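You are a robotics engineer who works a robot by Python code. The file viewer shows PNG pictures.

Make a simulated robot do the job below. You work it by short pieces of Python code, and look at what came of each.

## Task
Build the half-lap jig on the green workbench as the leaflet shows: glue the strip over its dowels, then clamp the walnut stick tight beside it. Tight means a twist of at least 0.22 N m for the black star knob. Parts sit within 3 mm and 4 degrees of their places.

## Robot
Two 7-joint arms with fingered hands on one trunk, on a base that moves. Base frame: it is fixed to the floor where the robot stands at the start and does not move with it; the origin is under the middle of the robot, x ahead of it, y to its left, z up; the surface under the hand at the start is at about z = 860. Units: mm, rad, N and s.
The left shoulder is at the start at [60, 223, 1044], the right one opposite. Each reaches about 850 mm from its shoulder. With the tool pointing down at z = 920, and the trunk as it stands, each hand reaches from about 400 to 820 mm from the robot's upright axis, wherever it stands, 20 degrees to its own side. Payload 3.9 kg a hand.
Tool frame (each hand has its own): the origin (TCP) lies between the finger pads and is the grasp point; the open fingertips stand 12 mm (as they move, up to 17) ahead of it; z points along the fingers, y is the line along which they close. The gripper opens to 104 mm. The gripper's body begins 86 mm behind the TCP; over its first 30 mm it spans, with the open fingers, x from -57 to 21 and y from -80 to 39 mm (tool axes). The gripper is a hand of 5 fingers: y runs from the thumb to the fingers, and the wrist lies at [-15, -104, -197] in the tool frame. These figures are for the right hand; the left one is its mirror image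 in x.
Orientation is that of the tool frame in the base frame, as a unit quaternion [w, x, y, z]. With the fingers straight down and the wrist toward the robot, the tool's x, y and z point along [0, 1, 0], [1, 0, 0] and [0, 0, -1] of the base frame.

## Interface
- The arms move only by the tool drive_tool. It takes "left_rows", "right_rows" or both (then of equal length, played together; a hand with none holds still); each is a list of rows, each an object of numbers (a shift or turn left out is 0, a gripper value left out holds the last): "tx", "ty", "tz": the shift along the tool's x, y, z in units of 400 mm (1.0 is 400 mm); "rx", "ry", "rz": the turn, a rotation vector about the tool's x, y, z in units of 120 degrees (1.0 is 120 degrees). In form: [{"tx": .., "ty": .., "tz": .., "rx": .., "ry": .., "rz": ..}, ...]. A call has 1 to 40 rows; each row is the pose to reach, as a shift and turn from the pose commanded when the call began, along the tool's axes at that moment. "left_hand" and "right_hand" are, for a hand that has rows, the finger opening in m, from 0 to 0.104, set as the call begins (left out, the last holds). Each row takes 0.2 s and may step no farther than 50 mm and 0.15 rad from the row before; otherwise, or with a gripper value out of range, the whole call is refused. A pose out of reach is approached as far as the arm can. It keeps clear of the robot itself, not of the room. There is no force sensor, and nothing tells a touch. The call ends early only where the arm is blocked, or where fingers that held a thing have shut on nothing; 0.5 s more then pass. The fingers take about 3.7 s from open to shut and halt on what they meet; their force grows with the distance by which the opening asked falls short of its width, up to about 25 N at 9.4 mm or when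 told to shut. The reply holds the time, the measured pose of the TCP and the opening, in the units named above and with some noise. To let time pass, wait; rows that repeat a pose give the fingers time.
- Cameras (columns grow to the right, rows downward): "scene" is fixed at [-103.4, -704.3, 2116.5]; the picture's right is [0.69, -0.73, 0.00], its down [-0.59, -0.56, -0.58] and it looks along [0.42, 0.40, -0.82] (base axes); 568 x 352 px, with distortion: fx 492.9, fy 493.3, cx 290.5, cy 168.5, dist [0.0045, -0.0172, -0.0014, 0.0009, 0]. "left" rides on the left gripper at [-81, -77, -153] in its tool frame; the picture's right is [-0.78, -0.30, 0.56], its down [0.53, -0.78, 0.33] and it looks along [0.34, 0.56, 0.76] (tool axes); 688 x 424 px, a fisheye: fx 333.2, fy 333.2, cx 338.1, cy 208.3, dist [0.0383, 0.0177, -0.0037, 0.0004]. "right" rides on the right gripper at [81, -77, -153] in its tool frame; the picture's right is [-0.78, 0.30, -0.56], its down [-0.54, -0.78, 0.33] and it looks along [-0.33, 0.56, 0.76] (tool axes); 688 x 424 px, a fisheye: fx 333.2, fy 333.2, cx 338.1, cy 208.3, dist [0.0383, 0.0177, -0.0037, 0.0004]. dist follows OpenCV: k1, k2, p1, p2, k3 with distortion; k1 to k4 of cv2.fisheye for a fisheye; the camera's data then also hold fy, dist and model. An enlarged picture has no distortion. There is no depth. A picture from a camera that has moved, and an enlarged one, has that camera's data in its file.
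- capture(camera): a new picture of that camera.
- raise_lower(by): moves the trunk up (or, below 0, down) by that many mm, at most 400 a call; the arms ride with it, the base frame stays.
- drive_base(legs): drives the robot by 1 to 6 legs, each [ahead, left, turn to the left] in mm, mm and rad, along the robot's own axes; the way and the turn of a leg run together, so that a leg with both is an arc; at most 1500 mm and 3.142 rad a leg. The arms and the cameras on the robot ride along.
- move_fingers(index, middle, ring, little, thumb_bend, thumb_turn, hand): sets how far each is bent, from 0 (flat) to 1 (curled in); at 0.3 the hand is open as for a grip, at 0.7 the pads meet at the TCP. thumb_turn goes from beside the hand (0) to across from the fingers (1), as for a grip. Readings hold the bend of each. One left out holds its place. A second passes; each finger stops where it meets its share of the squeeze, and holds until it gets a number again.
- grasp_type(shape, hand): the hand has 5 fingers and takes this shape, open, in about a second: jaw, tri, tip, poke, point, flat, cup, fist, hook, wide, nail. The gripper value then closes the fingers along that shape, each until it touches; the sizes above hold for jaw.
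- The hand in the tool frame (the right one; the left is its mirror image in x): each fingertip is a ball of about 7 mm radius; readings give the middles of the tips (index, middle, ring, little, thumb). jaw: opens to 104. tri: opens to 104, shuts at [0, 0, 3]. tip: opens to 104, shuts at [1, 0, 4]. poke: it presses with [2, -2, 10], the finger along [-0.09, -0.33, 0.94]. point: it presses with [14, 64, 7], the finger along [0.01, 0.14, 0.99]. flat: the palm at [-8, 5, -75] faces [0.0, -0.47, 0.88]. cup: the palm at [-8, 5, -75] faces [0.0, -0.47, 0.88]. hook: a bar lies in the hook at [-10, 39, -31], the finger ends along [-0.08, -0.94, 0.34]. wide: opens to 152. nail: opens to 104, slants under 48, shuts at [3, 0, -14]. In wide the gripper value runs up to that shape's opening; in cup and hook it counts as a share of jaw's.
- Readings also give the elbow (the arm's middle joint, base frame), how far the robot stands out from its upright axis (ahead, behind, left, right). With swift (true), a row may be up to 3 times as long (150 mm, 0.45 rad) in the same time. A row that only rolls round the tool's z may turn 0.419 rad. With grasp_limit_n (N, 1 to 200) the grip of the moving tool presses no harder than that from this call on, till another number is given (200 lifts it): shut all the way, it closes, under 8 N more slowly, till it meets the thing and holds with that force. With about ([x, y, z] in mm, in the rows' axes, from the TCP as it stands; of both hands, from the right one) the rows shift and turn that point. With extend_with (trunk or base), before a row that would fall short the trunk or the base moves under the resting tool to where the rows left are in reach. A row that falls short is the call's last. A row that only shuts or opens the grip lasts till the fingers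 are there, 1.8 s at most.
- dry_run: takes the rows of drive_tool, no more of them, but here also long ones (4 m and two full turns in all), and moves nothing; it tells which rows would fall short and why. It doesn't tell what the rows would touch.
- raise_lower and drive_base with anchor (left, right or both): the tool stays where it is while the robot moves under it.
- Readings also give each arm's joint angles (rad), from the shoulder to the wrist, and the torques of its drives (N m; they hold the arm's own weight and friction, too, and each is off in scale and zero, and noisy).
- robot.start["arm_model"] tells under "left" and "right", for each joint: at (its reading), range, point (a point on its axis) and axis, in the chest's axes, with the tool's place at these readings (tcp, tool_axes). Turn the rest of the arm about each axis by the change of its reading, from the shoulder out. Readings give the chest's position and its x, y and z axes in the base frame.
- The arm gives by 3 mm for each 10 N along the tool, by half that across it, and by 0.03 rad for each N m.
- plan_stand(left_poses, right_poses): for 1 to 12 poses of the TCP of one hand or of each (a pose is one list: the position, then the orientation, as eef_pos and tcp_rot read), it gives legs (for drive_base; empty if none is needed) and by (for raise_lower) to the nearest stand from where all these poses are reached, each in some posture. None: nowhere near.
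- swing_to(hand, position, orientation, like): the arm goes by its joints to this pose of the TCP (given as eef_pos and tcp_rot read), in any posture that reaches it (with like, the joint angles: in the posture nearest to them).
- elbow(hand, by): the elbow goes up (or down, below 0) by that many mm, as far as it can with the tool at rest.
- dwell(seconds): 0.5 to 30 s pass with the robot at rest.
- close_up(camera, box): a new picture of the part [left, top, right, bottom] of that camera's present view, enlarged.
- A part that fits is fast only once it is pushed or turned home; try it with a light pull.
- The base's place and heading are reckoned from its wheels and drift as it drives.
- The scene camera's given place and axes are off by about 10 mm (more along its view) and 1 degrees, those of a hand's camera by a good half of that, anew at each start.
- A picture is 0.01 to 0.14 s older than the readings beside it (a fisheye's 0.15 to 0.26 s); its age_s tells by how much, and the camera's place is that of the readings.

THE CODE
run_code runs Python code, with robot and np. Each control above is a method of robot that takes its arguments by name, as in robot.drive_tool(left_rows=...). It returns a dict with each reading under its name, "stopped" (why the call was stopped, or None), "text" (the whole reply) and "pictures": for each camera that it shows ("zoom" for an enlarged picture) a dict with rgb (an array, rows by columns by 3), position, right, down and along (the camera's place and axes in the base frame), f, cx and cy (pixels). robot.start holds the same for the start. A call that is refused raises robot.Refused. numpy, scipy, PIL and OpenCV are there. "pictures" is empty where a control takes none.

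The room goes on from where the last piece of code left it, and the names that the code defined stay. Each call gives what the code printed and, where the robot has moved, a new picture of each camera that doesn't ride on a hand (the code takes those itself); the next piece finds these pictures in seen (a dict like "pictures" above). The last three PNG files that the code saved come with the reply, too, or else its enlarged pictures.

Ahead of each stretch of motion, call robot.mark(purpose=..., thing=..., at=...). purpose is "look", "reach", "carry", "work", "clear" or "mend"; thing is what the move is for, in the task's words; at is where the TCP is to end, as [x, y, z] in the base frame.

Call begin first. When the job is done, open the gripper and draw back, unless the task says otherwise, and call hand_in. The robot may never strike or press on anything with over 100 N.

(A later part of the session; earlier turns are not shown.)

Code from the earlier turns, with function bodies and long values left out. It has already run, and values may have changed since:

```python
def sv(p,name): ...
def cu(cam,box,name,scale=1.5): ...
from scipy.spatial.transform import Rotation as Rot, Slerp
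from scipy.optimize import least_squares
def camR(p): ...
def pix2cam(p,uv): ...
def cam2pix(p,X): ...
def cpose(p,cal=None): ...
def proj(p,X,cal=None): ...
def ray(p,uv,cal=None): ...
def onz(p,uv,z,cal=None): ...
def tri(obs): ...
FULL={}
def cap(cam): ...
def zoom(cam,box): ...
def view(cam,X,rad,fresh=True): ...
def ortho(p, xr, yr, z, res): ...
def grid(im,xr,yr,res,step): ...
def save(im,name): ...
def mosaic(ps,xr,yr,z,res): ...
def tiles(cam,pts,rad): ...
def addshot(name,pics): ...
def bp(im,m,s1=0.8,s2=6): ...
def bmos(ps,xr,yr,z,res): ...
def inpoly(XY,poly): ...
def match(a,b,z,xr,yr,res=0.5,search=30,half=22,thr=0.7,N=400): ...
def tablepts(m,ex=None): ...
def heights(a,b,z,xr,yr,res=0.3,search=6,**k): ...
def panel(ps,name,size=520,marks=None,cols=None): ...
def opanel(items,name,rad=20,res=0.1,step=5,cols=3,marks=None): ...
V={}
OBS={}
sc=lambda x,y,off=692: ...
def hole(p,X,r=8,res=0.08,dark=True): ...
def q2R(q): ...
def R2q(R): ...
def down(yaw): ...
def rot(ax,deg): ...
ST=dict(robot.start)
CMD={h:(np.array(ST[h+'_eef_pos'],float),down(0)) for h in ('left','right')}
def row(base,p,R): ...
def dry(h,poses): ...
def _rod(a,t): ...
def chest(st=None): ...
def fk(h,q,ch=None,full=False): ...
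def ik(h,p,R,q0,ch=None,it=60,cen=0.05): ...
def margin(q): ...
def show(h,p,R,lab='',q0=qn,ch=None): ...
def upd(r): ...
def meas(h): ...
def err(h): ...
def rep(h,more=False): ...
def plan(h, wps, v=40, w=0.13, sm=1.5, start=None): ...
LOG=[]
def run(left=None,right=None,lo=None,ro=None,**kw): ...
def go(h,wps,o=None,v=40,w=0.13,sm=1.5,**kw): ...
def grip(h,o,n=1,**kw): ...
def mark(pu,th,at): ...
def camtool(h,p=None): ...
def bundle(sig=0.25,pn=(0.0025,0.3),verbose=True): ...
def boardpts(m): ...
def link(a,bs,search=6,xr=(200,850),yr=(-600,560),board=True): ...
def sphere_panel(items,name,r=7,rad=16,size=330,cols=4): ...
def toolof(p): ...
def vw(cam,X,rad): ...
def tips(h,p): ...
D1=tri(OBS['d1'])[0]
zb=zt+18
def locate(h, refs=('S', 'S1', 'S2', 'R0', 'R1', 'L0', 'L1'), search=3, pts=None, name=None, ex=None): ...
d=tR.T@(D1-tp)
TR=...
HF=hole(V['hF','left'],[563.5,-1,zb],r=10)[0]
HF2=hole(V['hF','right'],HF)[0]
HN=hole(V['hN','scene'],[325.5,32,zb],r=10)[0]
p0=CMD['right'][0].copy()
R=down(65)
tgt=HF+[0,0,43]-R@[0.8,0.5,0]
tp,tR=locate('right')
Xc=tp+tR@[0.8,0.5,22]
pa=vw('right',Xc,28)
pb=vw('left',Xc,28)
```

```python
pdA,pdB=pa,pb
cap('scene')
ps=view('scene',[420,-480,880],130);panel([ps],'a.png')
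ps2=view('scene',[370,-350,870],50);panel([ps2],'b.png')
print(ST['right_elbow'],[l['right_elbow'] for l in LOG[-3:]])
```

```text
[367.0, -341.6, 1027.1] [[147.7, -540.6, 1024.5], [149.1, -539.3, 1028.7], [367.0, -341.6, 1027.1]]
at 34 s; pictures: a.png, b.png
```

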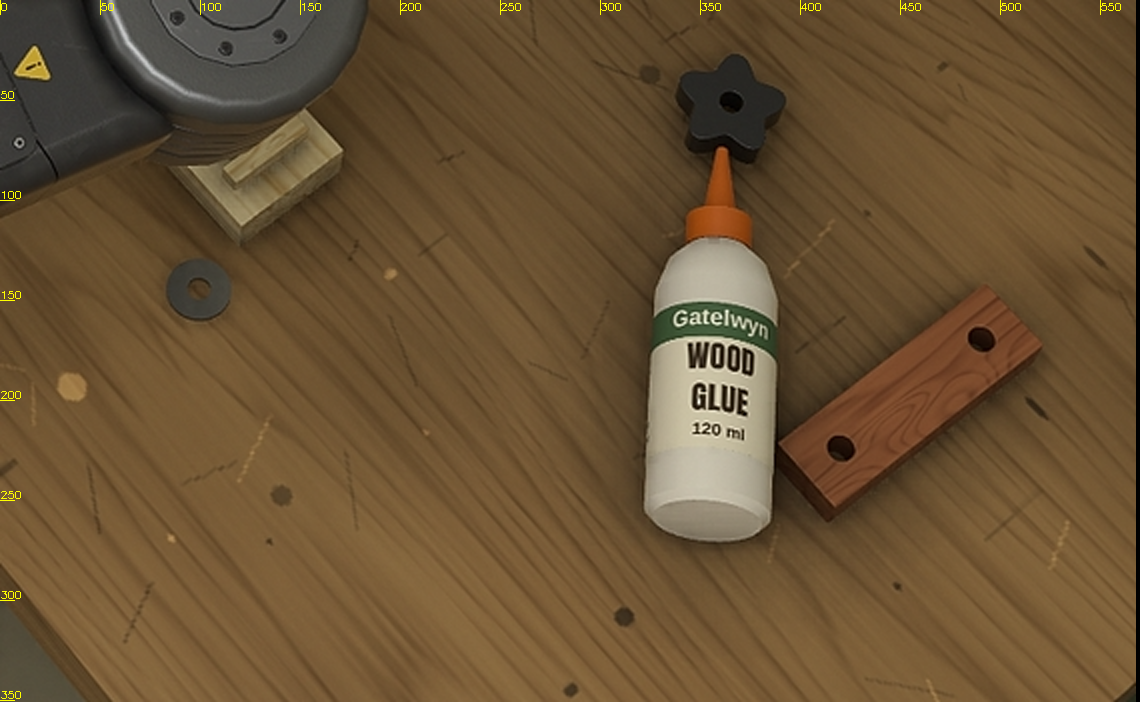

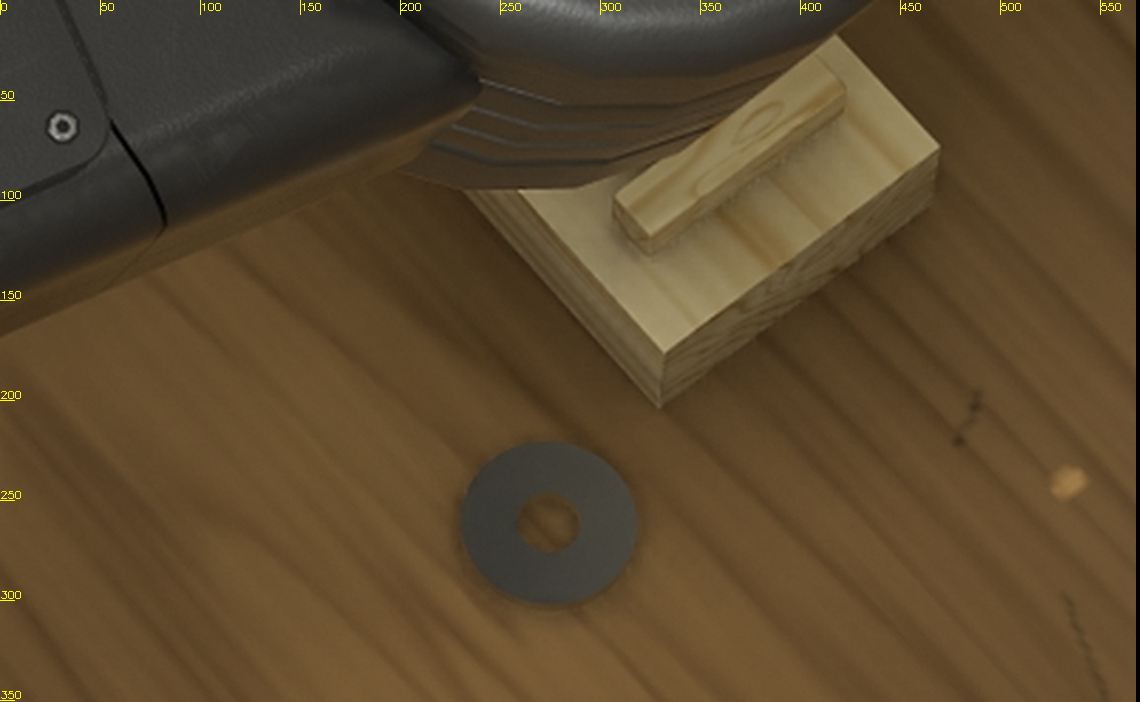

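```python
def fitcyl(edges,top,r=4.0,L=30):
    T,res=tri(top)
    def f(x):
        t=x[:3];a=np.array([x[3],x[4],-1]);a/=np.linalg.norm(a);out=list((t-T)/0.3)
        for p,uvs in edges:
            o,D=ray(p,uvs)
            for d in D:
                n=np.cross(d,a);n/=np.linalg.norm(n);out.append((abs(n@(t-o))-r)/0.15)
        return out
    s=least_squares(f,np.r_[T,0,0]);a=np.array([s.x[3],s.x[4],-1]);a/=np.linalg.norm(a)
    print('top',s.x[:3],res,'axis',a*100,'res',np.abs(s.fun).max().round(1));return s.x[:3],a
def ring(c,a,r,n=16):
    u=np.cross(a,[1,0,0.01]);u/=np.linalg.norm(u);v=np.cross(a,u);t=np.linspace(0,2*np.pi,n,endpoint=False)
    return list(np.array(c)+r*(np.outer(np.cos(t),u)+np.outer(np.sin(t),v)))
T,a=fitcyl([(pdA,[(310,311),(400,265),(480,228),(325,391),(545,320)]),(pdB,[(263,243),(318,287),(368,327),(324,360),(336,371)])],[(pdA,(528,270)),(pdB,(238,254))])
B=T+30*a;print(B,B-HF,tR.T@(B-tp),tR.T@(T-tp))
panel([pdA,pdB],'a.png',marks=ring(T,a,3)+ring(T+28.5*a,a,4)+ring(B,a,3)+ring(HF,[0,0,1],4.3))
```

```text
top [563.4    1.47 925.26] [0.02, 0.02] axis [ -2.86  -5.31 -99.82] res 4.5
[562.55  -0.13 895.31] [-1.03  0.56 17.25] [ 1.02 -0.73 25.61] [ 0.91  1.13 -4.33]
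at 34 s; pictures: a.png
```

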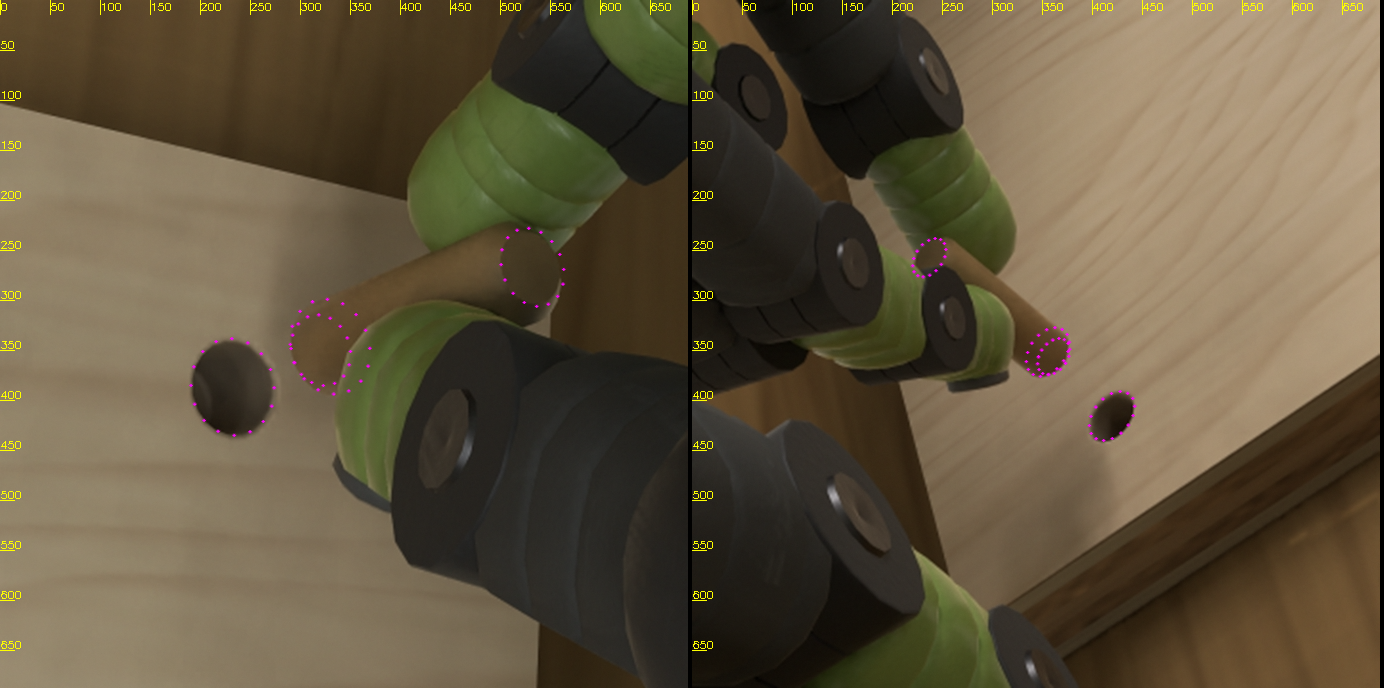

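```python
def align(a,b):
    a=a/np.linalg.norm(a);b=np.array(b,float)/np.linalg.norm(b);c=np.cross(a,b);s=np.linalg.norm(c)
    return np.eye(3) if s<1e-9 else Rot.from_rotvec(c/s*np.arctan2(s,a@b)).as_matrix()
def cmdfor(h,tp,tR,Pt,X,dR=np.eye(3)):
    # command that takes tool point Pt to X after turning by dR, given the located pose tp,tR
    return CMD[h][0]+(np.array(X)-dR@tR@np.array(Pt)-tp),dR@CMD[h][1]
Bt=tR.T@(B-tp);At=tR.T@a
p,Rn=cmdfor('right',tp,tR,Bt,HF+[0,0,2.5],align(a,[0,0,-1]))
go('right',[(p,Rn)],v=6,w=0.03,sm=1)
tp,tR=locate('right');B=tp+tR@Bt;a=tR@At;print(B-HF,a*100)
locate('left')
panel([vw('right',HF+[0,0,10],25),vw('left',HF+[0,0,10],25)],'a.png',marks=ring(B-30*a,a,2.8)+ring(B-1.5*a,a,4))
```

```text
right t 35.6 pos [564.2, -2.3, 906.7] err [-0.19  1.09  0.39] mrad [-2. -1. -6.] open 3.1
right located n 226 res 0.10 fix [-1.95  0.42 -0.51] [ 1.1  -1.45 -0.06] tool-cmd [-0.21 -0.6   0.37] [-1.8 -0.8 -4.2]
[ 0.12 -2.22  3.01] [  -0.03   -0.33 -100.  ]
left located n 336 res 0.14 fix [0.   0.58 1.84] [-1.    0.81  0.95] tool-cmd [-2.69  3.09  1.16] [-6.   1.7 -1.4]
at 36 s; pictures: scene, a.png
```

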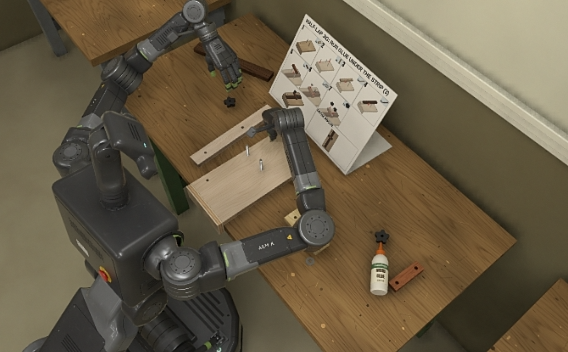

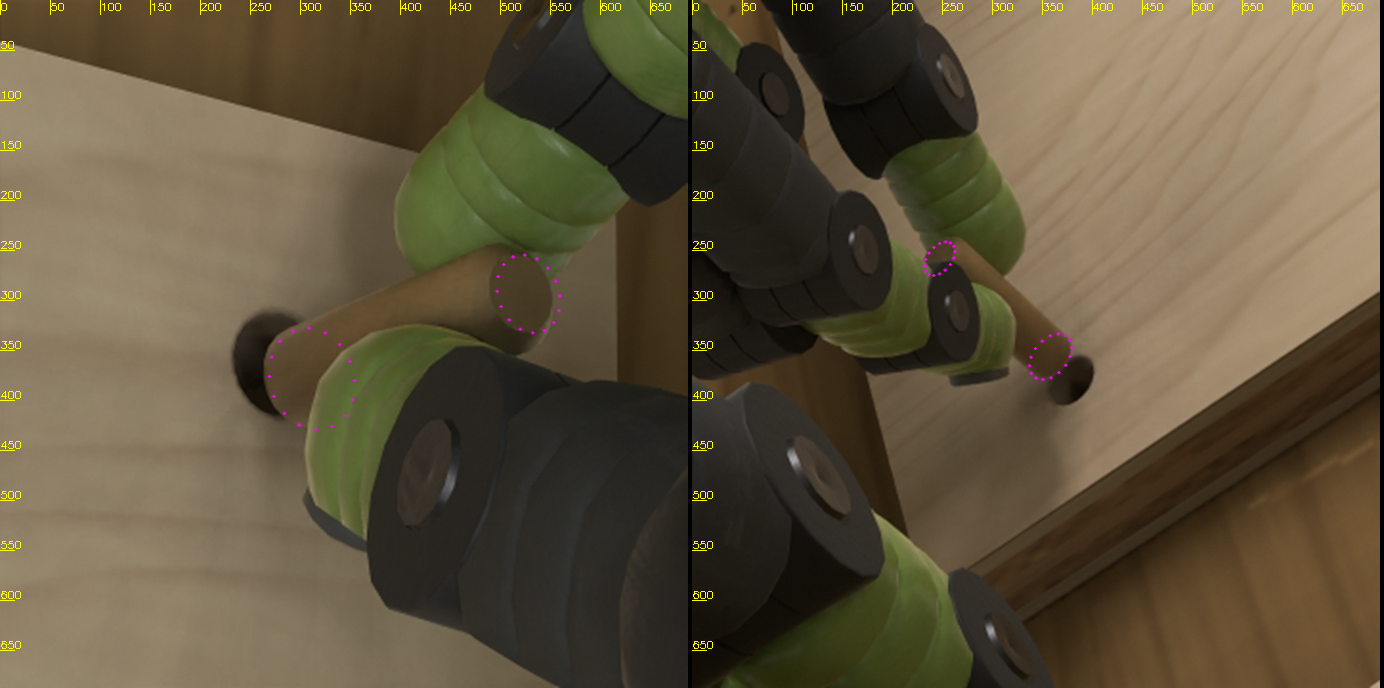

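```python
Bt=Bt+[0.3,0,0]
p,Rn=cmdfor('right',tp,tR,Bt,HF+[0,0,1.0])
go('right',[(p,Rn)],v=3,sm=1)
tp,tR=locate('right');B=tp+tR@Bt;a=tR@At;print(B-HF,a*100)
if np.linalg.norm((B-HF)[:2])<0.9:
    mark('work','first dowel',HF+[0,0,15])
    p,Rn=cmdfor('right',tp,tR,Bt,HF+[0,0,-7.0])
    go('right',[(p,Rn)],v=2.5,sm=1);rep('right',True)
    tp,tR=locate('right');B=tp+tR@Bt;a=tR@At;print(B-HF,a*100)
locate('left')
panel([vw('right',HF+[0,0,10],25),vw('left',HF+[0,0,10],25)],'a.png',marks=ring(B-30*a,a,2.8)+ring(B-1.5*a,a,4))
```

```text
right t 36.4 pos [564.6, -0.4, 904.1] err [ 0.07  0.9  -0.21] mrad [-2. -1. -4.] open 3.1
right located n 127 res 0.10 fix [ 2.85  0.23 -2.73] [ 1.23 -0.94  1.59] tool-cmd [ 0.37 -1.08  0.63] [ 0.1 -0.6 -3.3]
[ 0.57 -0.43  1.26] [  -0.05   -0.15 -100.  ]
right t 37.6 pos [564.3, -0.5, 899.8] err [0.34 0.37 3.76] mrad [ 2.  0. -4.] open 3.1
right t 37.6 pos [564.3, -0.5, 899.8] err [0.34 0.37 3.76] mrad [ 2.  0. -4.] open 3.1
  q [1.609, 0.464, -1.213, 1.546, 1.494, -1.152, -0.098] tq [19.23, -0.02, 7.58, 0.17, -0.15, 0.63, -0.11] 
  tips [[1.2, 9.6, 4.2], [-8.1, -3.4, -56.4], [-24.3, -4.3, -63.9], [-37.1, -5.9, -69.2], [0.0, -8.9, 3.0]] bend [0.68, 1.0, 1.0, 1.0, 0.69, 1.0] chest [24.2, 0.8, 1049.8] base [-0.8, -2.0, -0.002]
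right located n 199 res 0.13 fix [-0.72  0.57 -1.07] [-0.37 -1.15  1.65] tool-cmd [ 0.39 -0.44  3.55] [ 1.3 -2.6 -3.7]
[ 0.07  0.67 -4.09] [   0.15   -0.02 -100.  ]
left located n 339 res 0.13 fix [0.3  0.58 1.75] [-1.02  0.85  1.1 ] tool-cmd [-2.97  3.14  1.33] [-5.7  1.5 -1.4]
at 38 s; pictures: scene, a.png
```

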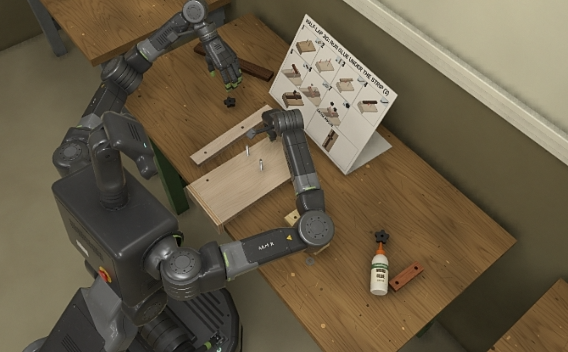

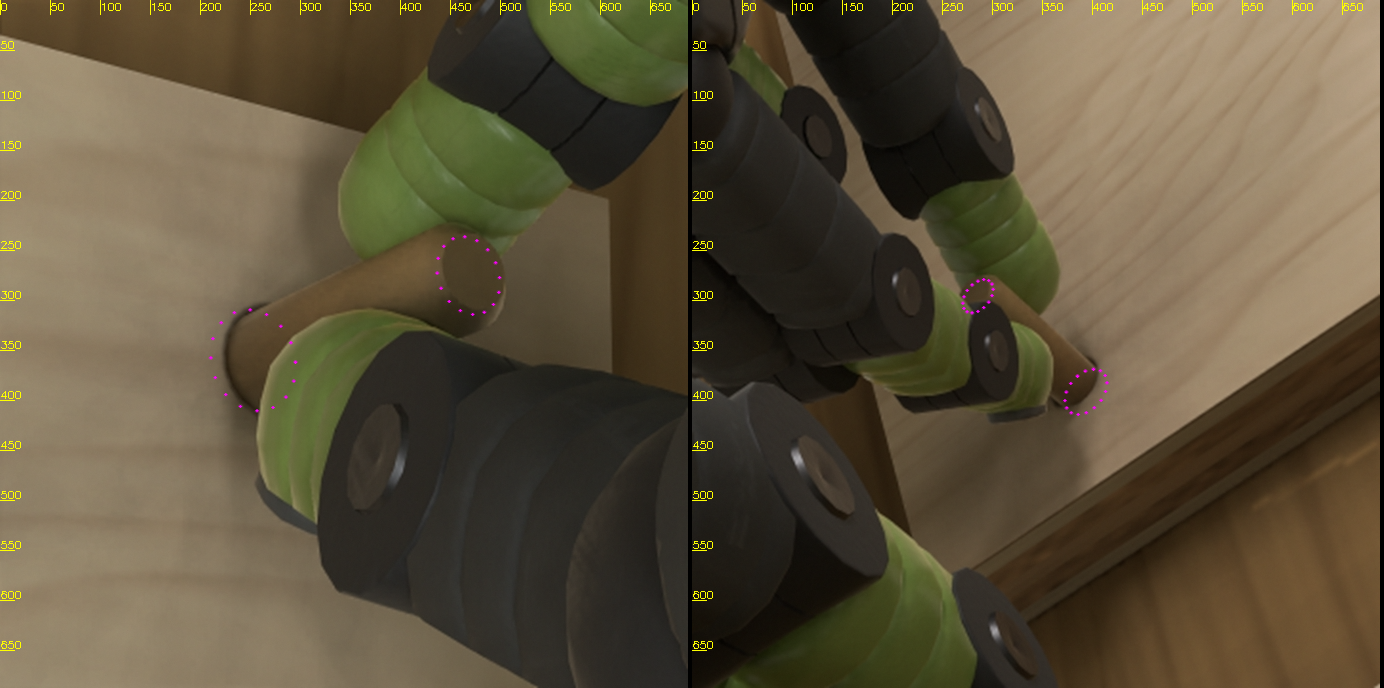

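```python
mark('work','first dowel',HF+[0,0,14])
go('right',[(CMD['right'][0]+[0,0,-7],None)],v=2.0,sm=1,grasp_limit_n=8);rep('right',True)
tp,tR=locate('right');B=tp+tR@Bt;a=tR@At;print(B-HF,a*100)
locate('left')
pa,pb=vw('right',HF+[0,0,10],25),vw('left',HF+[0,0,10],25)
panel([pa,pb],'a.png',marks=ring(B-30*a,a,2.8))
```

```text
right t 39.0 pos [564.5, 0.4, 891.3] err [0.54 1.27 2.26] mrad [ 2.  0. -4.] open 5.0
right t 39.0 pos [564.5, 0.4, 891.3] err [0.54 1.27 2.26] mrad [ 2.  0. -4.] open 5.0
  q [1.593, 0.468, -1.218, 1.55, 1.484, -1.143, -0.101] tq [19.04, -0.21, 7.41, 0.35, -0.07, 0.43, -0.15] 
  tips [[1.2, 9.6, 4.2], [-8.7, -2.3, -58.0], [-24.9, -4.3, -64.1], [-36.8, -5.0, -70.3], [0.0, -8.9, 3.0]] bend [0.68, 1.0, 1.0, 1.0, 0.68, 1.0] chest [24.2, 0.9, 1049.8] base [-0.8, -2.0, -0.002]
right located n 232 res 0.11 fix [-0.18 -0.18  0.28] [-0.12 -0.92  0.21] tool-cmd [ 0.02 -0.78  2.46] [ 0.6 -3.5 -4. ]
[ -0.27   0.31 -12.18] [   0.24   -0.09 -100.  ]
left located n 329 res 0.13 fix [0.57 1.3  1.54] [-0.79  0.52  0.82] tool-cmd [-2.72  2.79  1.18] [-5.5  2.  -1.9]
at 39 s; pictures: scene, a.png
```

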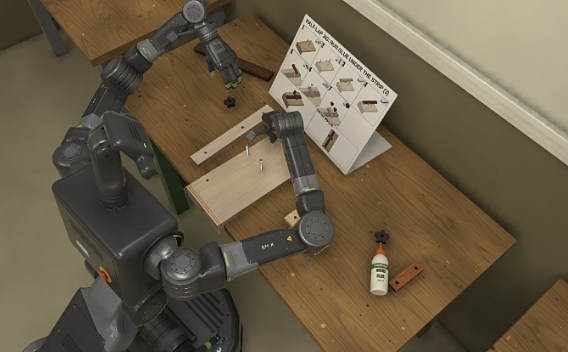

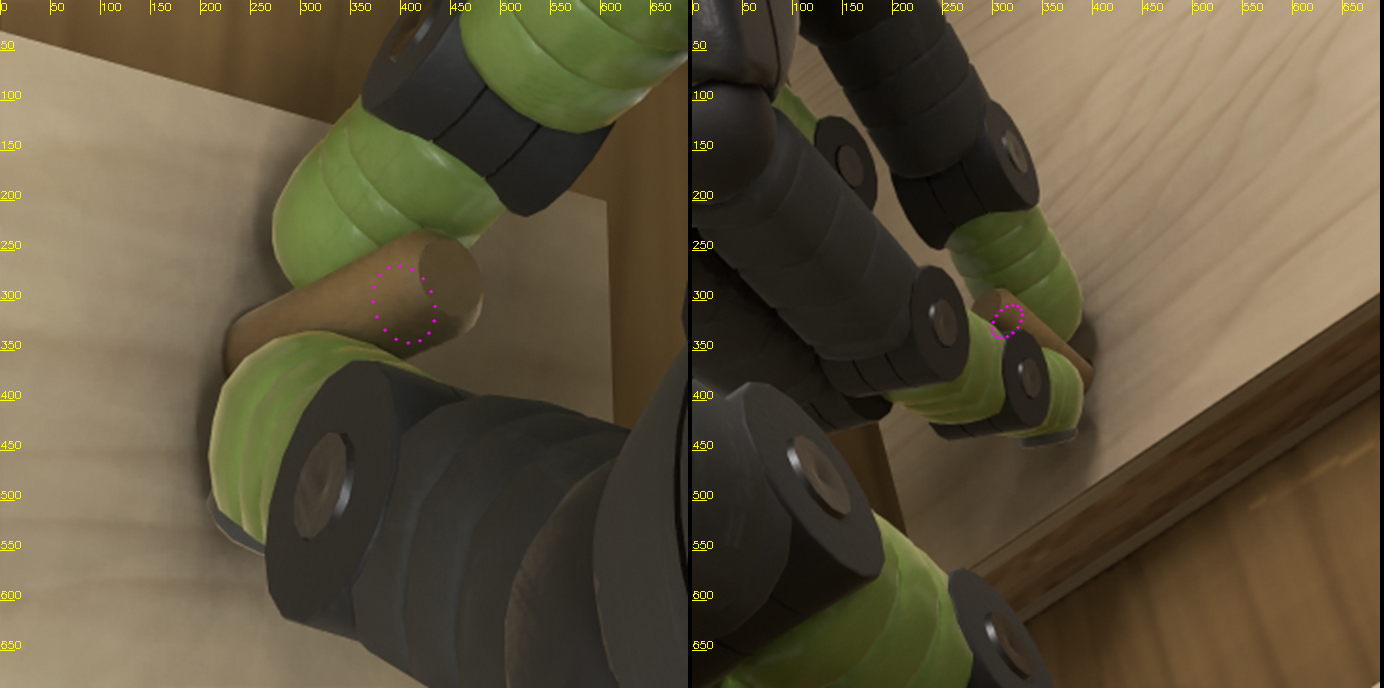

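```python
T,res=tri([(pa,(450,277)),(pb,(296,304))]);print(T-HF,res)
R=down(65)
grip('right',14,1)
go('right',[(CMD['right'][0]+[0,0,8],None),(np.r_[HF[:2],T[2]+14]-R@[0.8,0.5,0],R)],v=8,sm=1)
grip('right',0,1,grasp_limit_n=15);rep('right',True)
tp,tR=locate('right');locate('left');print(tR.T@(T-tp))
TR=tips('right',FULL['right'])
pa,pb=vw('right',HF+[0,0,18],25),vw('left',HF+[0,0,18],25)
panel([pa,pb],'a.png',marks=[T,TR[0],TR[4]])
```

```text
[-0.47  0.95 23.31] [0.11, 0.11]
right t 40.2 pos [564.3, -1.1, 890.0] err [ 0.34 -0.23  0.96] mrad [ 0.  1. -1.] open 14.1
right t 41.7 pos [565.1, -3.5, 916.8] err [ 1.01 -2.02  1.43] mrad [ 3. -3. -1.] open 13.3
right t 42.9 pos [565.5, -3.5, 916.7] err [ 1.41 -2.02  1.33] mrad [ 2.  2. -1.] open 0.0
right t 42.9 pos [565.5, -3.5, 916.7] err [ 1.41 -2.02  1.33] mrad [ 2.  2. -1.] open 0.0
  q [1.662, 0.426, -1.21, 1.489, 1.525, -1.244, -0.103] tq [22.39, 0.41, 9.4, 0.61, 0.04, 0.92, -0.04] 
  tips [[1.9, 1.7, 4.8], [-9.1, -4.4, -50.0], [-24.6, -7.4, -57.0], [-35.7, -7.5, -63.3], [0.0, -7.5, 3.9]] bend [0.7, 0.95, 0.96, 0.97, 0.7, 1.0] chest [24.2, 0.9, 1049.5] base [-0.8, -2.0, -0.002]
right located n 267 res 0.10 fix [-0.78  0.98  0.61] [ 0.08 -1.51 -0.3 ] tool-cmd [ 0.74 -1.46  1.28] [0.9 0.1 1.2]
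left located n 338 res 0.13 fix [-0.02  0.53  1.82] [-1.02  0.83  1.04] tool-cmd [-2.72  3.2   1.16] [-6.1  1.7 -1.5]
[ 2.91  2.17 15.29]
at 43 s; pictures: scene, a.png
```

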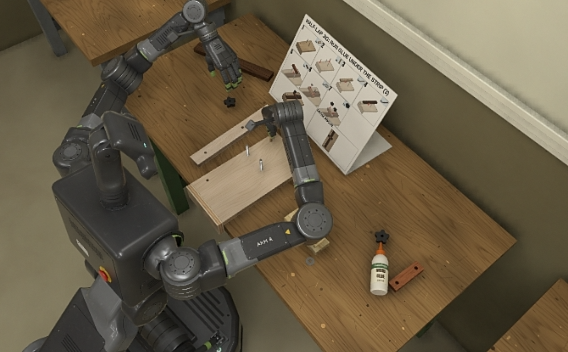

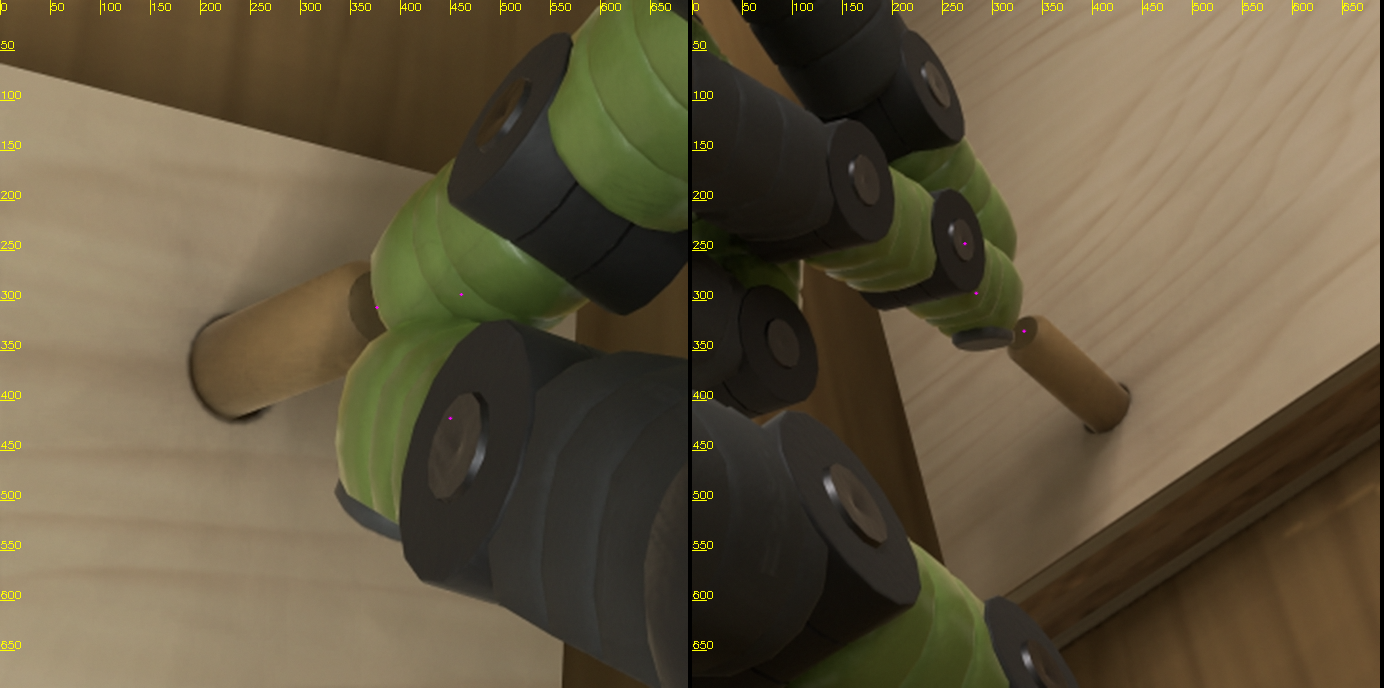

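```python
p=CMD['right'][0]+R@[1.1,2.0,0]
go('right',[(p+[0,0,-3],None),(p+[0,0,-17],None)],v=2.5,sm=1);rep('right',True)
tp,tR=locate('right');locate('left');print(tp-HF)
TR=tips('right',FULL['right'])
pa,pb=vw('right',HF+[0,0,15],25),vw('left',HF+[0,0,15],25)
panel([pa,pb],'a.png',marks=[HF+[0,0,15],HF+[0,0,18],TR[0],TR[4]])
```

```text
right t 45.5 pos [565.1, -2.0, 897.9] err [ 1.16 -2.8  -0.47] mrad [ 1.  4. -1.] open 0.0
right t 45.5 pos [565.1, -2.0, 897.9] err [ 1.16 -2.8  -0.47] mrad [ 1.  4. -1.] open 0.0
  q [1.639, 0.429, -1.239, 1.494, 1.515, -1.206, -0.106] tq [22.02, -0.18, 9.53, 0.42, -0.41, 1.98, 0.0] 
  tips [[2.4, -6.0, 1.0], [-8.7, -4.0, -54.3], [-25.1, -5.6, -60.4], [-36.3, -7.1, -67.4], [-7.1, -4.9, 2.1]] bend [0.73, 0.97, 0.99, 1.0, 0.7, 1.0] chest [24.2, 0.4, 1051.3] base [-0.8, -2.0, -0.002]
right located n 2 res 1.19 fix [0.1  0.12 0.78] [-0.3   0.14  0.02] tool-cmd [-0.03 -2.6  -0.35] [-1.6  0.5  2.5]
left located n 307 res 0.10 fix [-1.   -0.08  1.24] [-2.33  0.44  0.22] tool-cmd [-2.87  2.58  0.52] [-4.2  3.5 -1.8]
[ 0.34 -1.11 19.96]
at 46 s; pictures: scene, a.png
```

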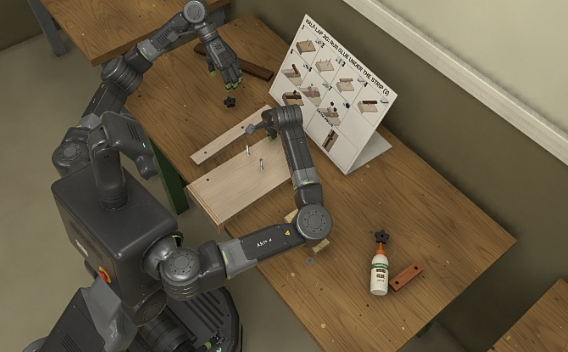

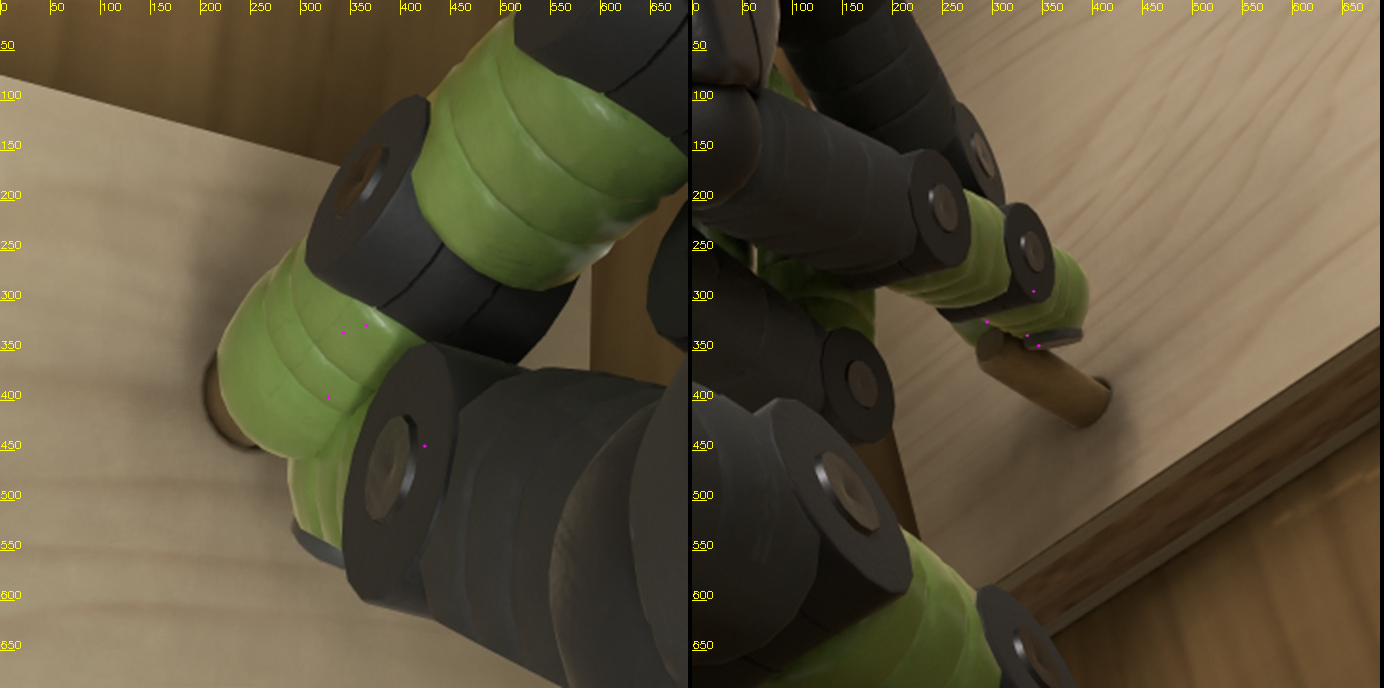

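```python
p=CMD['right'][0]
mark('mend','first dowel',p+[0,0,22])
go('right',[(p+R@[0,-4,-8],None),(p+R@[0,-3,-22],None)],v=8,sm=1,grasp_limit_n=5);rep('right',True)
tp,tR=locate('right');locate('left');print(tp-HF)
TR=tips('right',FULL['right'])
pa,pb=vw('right',HF+[0,0,15],25),vw('left',HF+[0,0,15],25)
panel([pa,pb],'a.png',marks=[HF,HF+[0,0,15],HF+[0,0,18],HF+[0,0,23.3],TR[0],TR[4]])
```

```text
right t 46.9 pos [562.4, -1.9, 920.0] err [-0.27  0.02 -0.37] mrad [ 2.  2. -1.] open 0.0
right t 46.9 pos [562.4, -1.9, 920.0] err [-0.27  0.02 -0.37] mrad [ 2.  2. -1.] open 0.0
  q [1.67, 0.428, -1.218, 1.492, 1.534, -1.239, -0.098] tq [22.74, -0.24, 9.61, 0.4, 0.07, 0.96, -0.03] 
  tips [[2.5, -3.5, 2.1], [-8.8, -3.5, -48.5], [-25.6, -7.0, -56.0], [-37.1, -8.3, -62.8], [-7.3, -2.0, 2.2]] bend [0.72, 0.94, 0.96, 0.97, 0.7, 1.0] chest [23.9, 1.8, 1050.6] base [-0.8, -2.0, -0.002]
right located n 281 res 0.11 fix [-0.5   0.24 -0.59] [ 0.87 -1.17  0.1 ] tool-cmd [ 0.43 -0.38  0.14] [ 0.9 -0.3  1.3]
left located n 331 res 0.14 fix [-1.32 -1.28  0.72] [-0.87  0.33  0.19] tool-cmd [-2.72  3.5   1.18] [-6.2  1.6 -1.1]
[-0.47 -1.61 42.44]
at 47 s; pictures: scene, a.png
```

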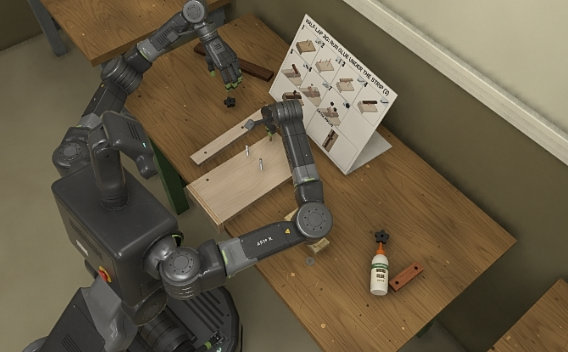

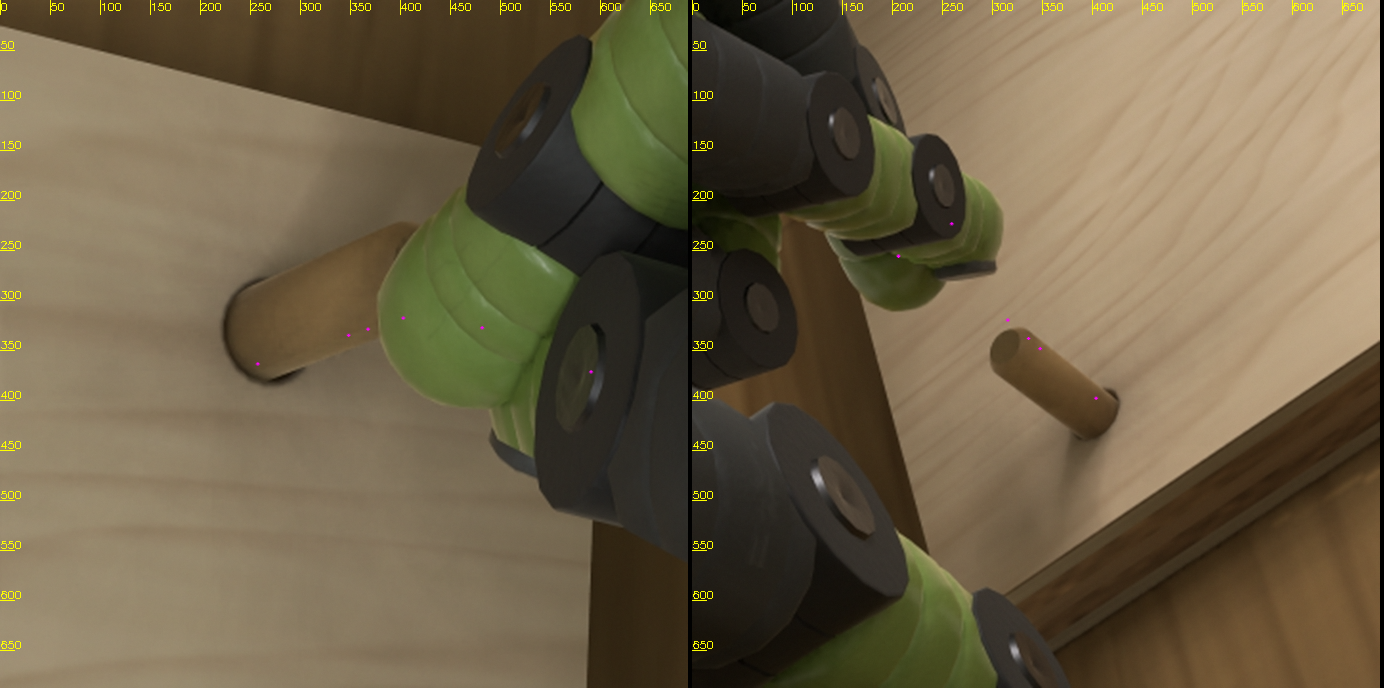

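```python
D2=tri(OBS['d2'])[0];R=down(35)
DT=np.array([1.0,0.0,-2.6])
tgt=np.r_[D2[:2],D1[2]]-R@DT
mark('reach','second dowel',tgt)
p=CMD['right'][0]
go('right',[(p+[0,-10,45],None,25),(tgt+[8,15,75],R),(tgt+[0,0,25],R,25),(tgt,R,10)],o=17);rep('right',True)
tp,tR=locate('right');TR=tips('right',FULL['right']);print(tR.T@(D2-tp))
pa=vw('right',D2+[0,0,-5],22)
panel([pa],'a.png',marks=[D2,tri(OBS['d2b'])[0],TR[0],TR[4]])
```

```text
right t 51.1 pos [411.3, -282.4, 892.8] err [-0.63 -1.1   0.05] mrad [ 2. -1.  4.] open 18.6
right t 51.1 pos [411.3, -282.4, 892.8] err [-0.63 -1.1   0.05] mrad [ 2. -1.  4.] open 18.6
  q [1.501, 1.489, -1.134, 2.26, 1.569, -1.089, 0.18] tq [8.65, 2.06, 8.46, -0.57, -0.26, 0.85, 0.02] 
  tips [[-0.6, 14.6, 3.9], [-9.2, -4.0, -46.8], [-24.9, -6.9, -55.6], [-36.3, -7.7, -60.3], [0.5, -15.8, 3.6]] bend [0.63, 0.93, 0.95, 0.96, 0.62, 1.0] chest [22.8, -1.7, 1048.8] base [-0.8, -2.0, -0.002]
right located n 83 res 0.06 fix [-0.32 -0.61 -0.06] [-0.7  -0.66  0.9 ] tool-cmd [-0.64 -1.97 -0.22] [ 1.5 -3.   3.5]
[ 2.24  1.67 -3.18]
at 51 s; pictures: scene, a.png
```

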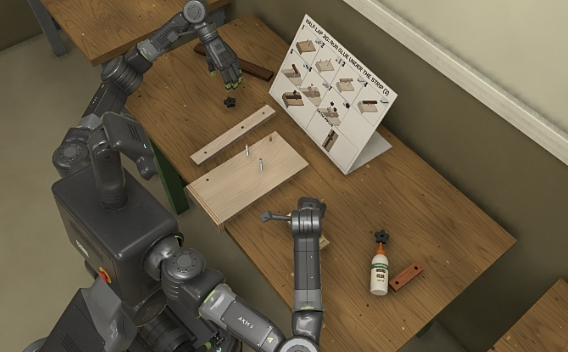

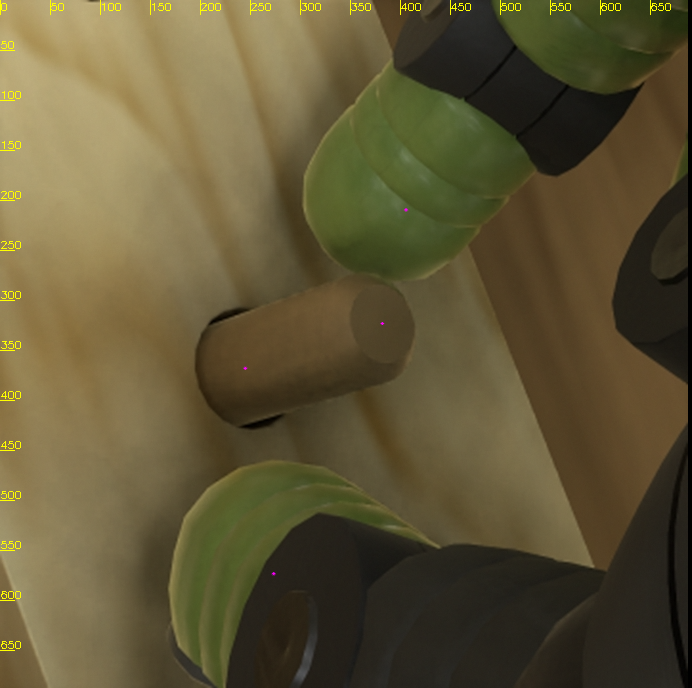

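```python
def servo(h,Pt,X,tol=(0.4,0.8,1.0),n=3,pose=None,gain=0.9,**kw):
    tp,tR=pose or locate(h)
    for i in range(n):
        e=tR.T@(np.array(X)-tp)-Pt
        if np.all(np.abs(e)<tol): break
        run(**{h:[(CMD[h][0]+gain*tR@e,CMD[h][1])]},**kw);kw={};tp,tR=locate(h)
    e=tR.T@(np.array(X)-tp)-Pt;print('servo err',e);return tp,tR,bool(np.all(np.abs(e)<tol))
tp,tR,ok=servo('right',np.array([1.0,0.5,-3.0]),D2,tol=(0.4,1.3,1.2),pose=(tp,tR),ro=14)
if ok:
    grip('right',0,1,grasp_limit_n=5);rep('right',True)
    tp,tR=locate('right');print(tR.T@(D2-tp))
TR=tips('right',FULL['right'])
pa=vw('right',D2+[0,0,-5],22)
panel([pa],'a.png',marks=[D2,tri(OBS['d2b'])[0],TR[0],TR[4]])
locate('left')
print(hole(vw('left',HN,25),HN,r=10),hole(vw('scene',HN,25),HN,r=10))
```

```text
right located n 73 res 0.06 fix [ 0.21 -1.49 -0.66] [-0.89 -0.05  0.29] tool-cmd [-0.27 -0.46  0.27] [ 1.1 -2.5  3.5]
right located n 67 res 0.07 fix [-0.   -1.5  -2.22] [ 0.92 -0.07 -0.07] tool-cmd [ 0.22 -0.37  0.6 ] [ 1.5 -3.2  4.7]
servo err [ 0.12 -0.56  0.38]
right t 53.7 pos [412.2, -281.1, 893.3] err [ 0.37 -0.1   0.81] mrad [ 2. -1.  4.] open 3.8
right t 53.7 pos [412.2, -281.1, 893.3] err [ 0.37 -0.1   0.81] mrad [ 2. -1.  4.] open 3.8
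  q [1.503, 1.487, -1.133, 2.258, 1.569, -1.093, 0.18] tq [8.83, 2.33, 8.47, -0.62, -0.15, 0.98, -0.01] 
  tips [[1.0, 9.1, 3.7], [-8.7, -3.4, -51.2], [-24.6, -6.4, -59.2], [-35.9, -8.0, -65.6], [-0.2, -9.2, 3.6]] bend [0.68, 0.96, 0.98, 0.99, 0.68, 1.0] chest [22.8, -1.7, 1048.8] base [-0.8, -2.0, -0.002]
right located n 71 res 0.07 fix [ 0.58 -1.04 -2.56] [ 0.98 -0.18 -0.11] tool-cmd [ 0.26 -0.53  0.55] [ 1.9 -2.7  4.1]
[ 1.28  0.   -2.67]
left located n 315 res 0.12 fix [-0.88 -0.16  2.12] [-0.66  0.51  1.39] tool-cmd [-2.65  1.65  1.2 ] [-3.6  2.7 -1.5]
(array([326.95,  33.43, 878.06]), np.float64(8.68), 0.04) (array([326.78,  32.77, 878.06]), np.float64(8.68), 0.03)
at 54 s; pictures: scene, a.png
```

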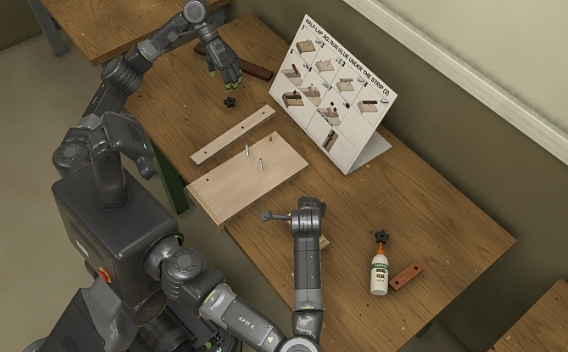

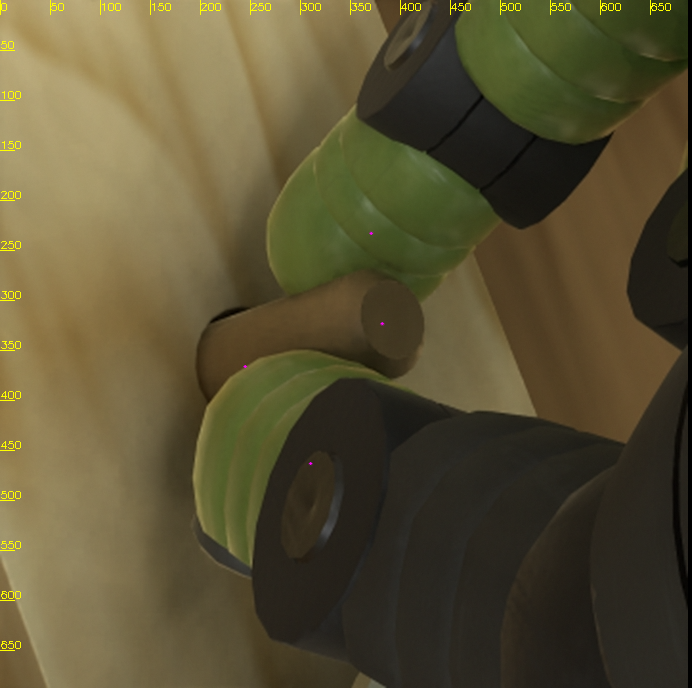

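```python
HN=np.array([326.85,33.0,zb]);p0=CMD['right'][0].copy();R=down(88)
tgt=HN+[0,0,34]-R@[1.0,0,0]
mark('carry','second dowel',HN+[0,0,19])
go('right',[(p0+[0,0,28],None,8),(p0+[-10,15,60],None,25),(tgt+[8,-30,35],R),(tgt,R,15)]);rep('right',True)
tp,tR=locate('right');locate('left')
Xc=tp+tR@[0.8,0.5,20]
pa=vw('right',Xc,25);pb=vw('left',Xc,25)
panel([pa,pb],'a.png',marks=[HN,tp+tR@[0.8,0.5,-3.3],tp+tR@[0.8,0.5,26.7]])
```

```text
right t 57.7 pos [329.4, 35.0, 910.7] err [ 1.55  2.03 -1.36] mrad [-4.  0.  5.] open 2.0
right t 57.7 pos [329.4, 35.0, 910.7] err [ 1.55  2.03 -1.36] mrad [-4.  0.  5.] open 2.0
  q [1.649, 0.49, -1.234, 2.196, 1.566, -1.222, 0.169] tq [16.35, 0.27, 8.54, -0.21, -0.19, 1.02, 0.03] 
  tips [[1.0, 9.1, 3.7], [-8.9, -3.0, -56.3], [-24.8, -5.3, -64.2], [-37.2, -6.3, -68.9], [-0.2, -9.2, 3.6]] bend [0.67, 1.0, 1.0, 1.0, 0.69, 1.0] chest [22.9, 0.9, 1051.4] base [-0.8, -2.0, -0.002]
right located n 42 res 0.08 fix [1.33 0.48 0.59] [0.24 0.31 0.54] tool-cmd [ 1.39  1.4  -0.67] [-1.3 -2.5  3.2]
left located n 329 res 0.12 fix [ 0.29  0.66 -0.48] [-0.76  1.01  0.43] tool-cmd [-2.76  3.23  1.02] [-5.4  1.7 -1.5]
at 58 s; pictures: scene, a.png
```

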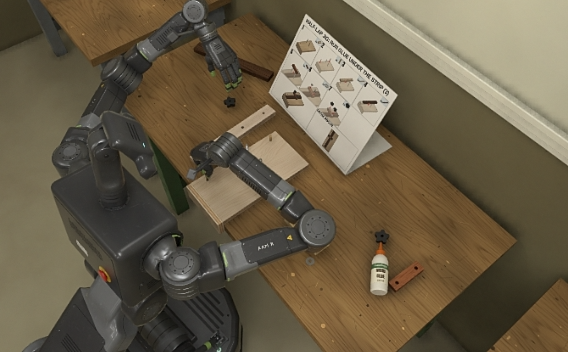

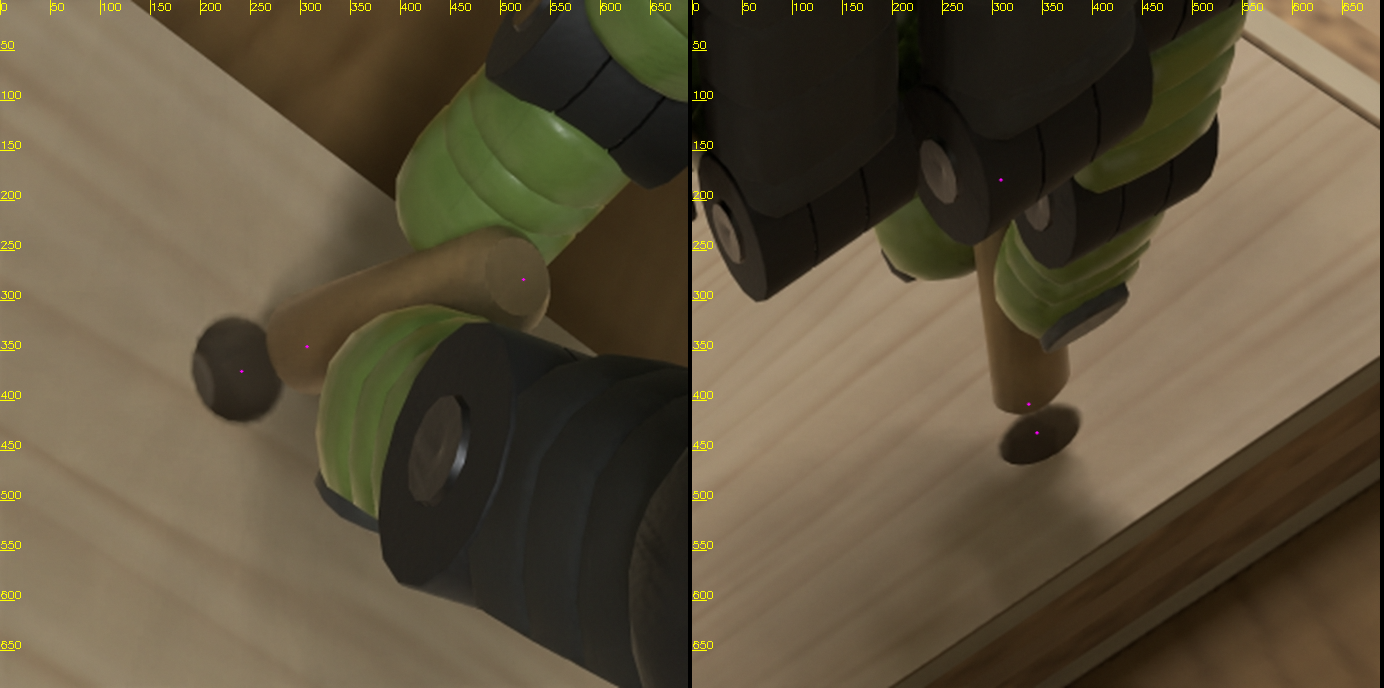

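```python
def sdf_dowel(X,T,a):
    s=(X-T)@a;r=np.linalg.norm(X-T-np.outer(s,a),axis=1);e=np.abs(s-15)-15
    return np.maximum(np.maximum(r-4,e),(r-4+e+1.3)/np.sqrt(2))
def fitdowel(sil,topobs,T0):
    def f(x):
        t=x[:3];a=np.array([x[3],x[4],-1]);a/=np.linalg.norm(a);out=[]
        for p,uvs in sil:
            o,D=ray(p,uvs);L=np.linalg.norm(t+15*a-o);s=np.linspace(L-22,L+22,900)
            for d in D: out.append(sdf_dowel(o+np.outer(s,d),t,a).min()/0.15)
        for p,uv in topobs:
            o,d=ray(p,uv);d=d[0];out+=list(np.cross(d,t-o)/0.15)
        return out
    s=least_squares(f,np.r_[T0,0,0],x_scale=[1,1,1,.05,.05],diff_step=None);a=np.array([s.x[3],s.x[4],-1]);a/=np.linalg.norm(a)
    print('top',s.x[:3],'axis',a*100,'res',np.abs(s.fun).max().round(1));return s.x[:3],a
HNr=onz(pa,(237,369),zb);HNl=onz(pb,(348,434),zb);print(HNr,HNl)
pb2=dict(pb);pb2['position']=np.array(pb['position'])+HNr-HNl
T,a=fitdowel([(pa,[(290,301),(380,263),(480,229),(300,392),(530,331),(266,343)]),(pb2,[(282,250),(291,330),(299,392),(374,340),(377,372),(327,414)])],[(pa,(517,278))],tp+tR@[0.8,0.5,-3.3])
B=T+30*a;Bt=tR.T@(B-tp);At=tR.T@a;print(B-HNr,Bt)
p,Rn=cmdfor('right',tp,tR,Bt,HNr+[0,0,1.5],align(a,[0,0,-1]))
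go('right',[(p,Rn)],v=5,w=0.03,sm=1)
tp,tR=locate('right');B=tp+tR@Bt;a=tR@At;print(B-HNr,a*100);locate('left')
panel([vw('right',HN+[0,0,10],25),vw('left',HN+[0,0,10],25)],'a.png',marks=ring(B-30*a,a,2.8)+ring(B-1.5*a,a,4)+ring(HNr,[0,0,1],4.3))
```

```text
[326.44  32.97 878.06] [326.82  33.57 878.06]
top [327.3   34.33 915.6 ] axis [  1.47  -0.2  -99.99] res 1.6
[1.31 1.31 7.54] [ 1.56 -0.1  25.78]
right t 59.3 pos [327.3, 32.0, 906.0] err [0.38 0.39 0.01] mrad [-4. -3.  3.] open 2.0
right located n 33 res 0.06 fix [-0.15 -0.66 -2.17] [ 1.5  -0.57  0.  ] tool-cmd [0.57 0.84 0.36] [-3.7 -4.   1.9]
[-0.79 -0.61  2.53] [   0.15   -0.24 -100.  ]
left located n 330 res 0.14 fix [-0.34  0.7  -0.37] [-0.85  1.08  0.6 ] tool-cmd [-2.76  3.19  1.1 ] [-6.   1.7 -1.5]
at 59 s; pictures: scene, a.png
```

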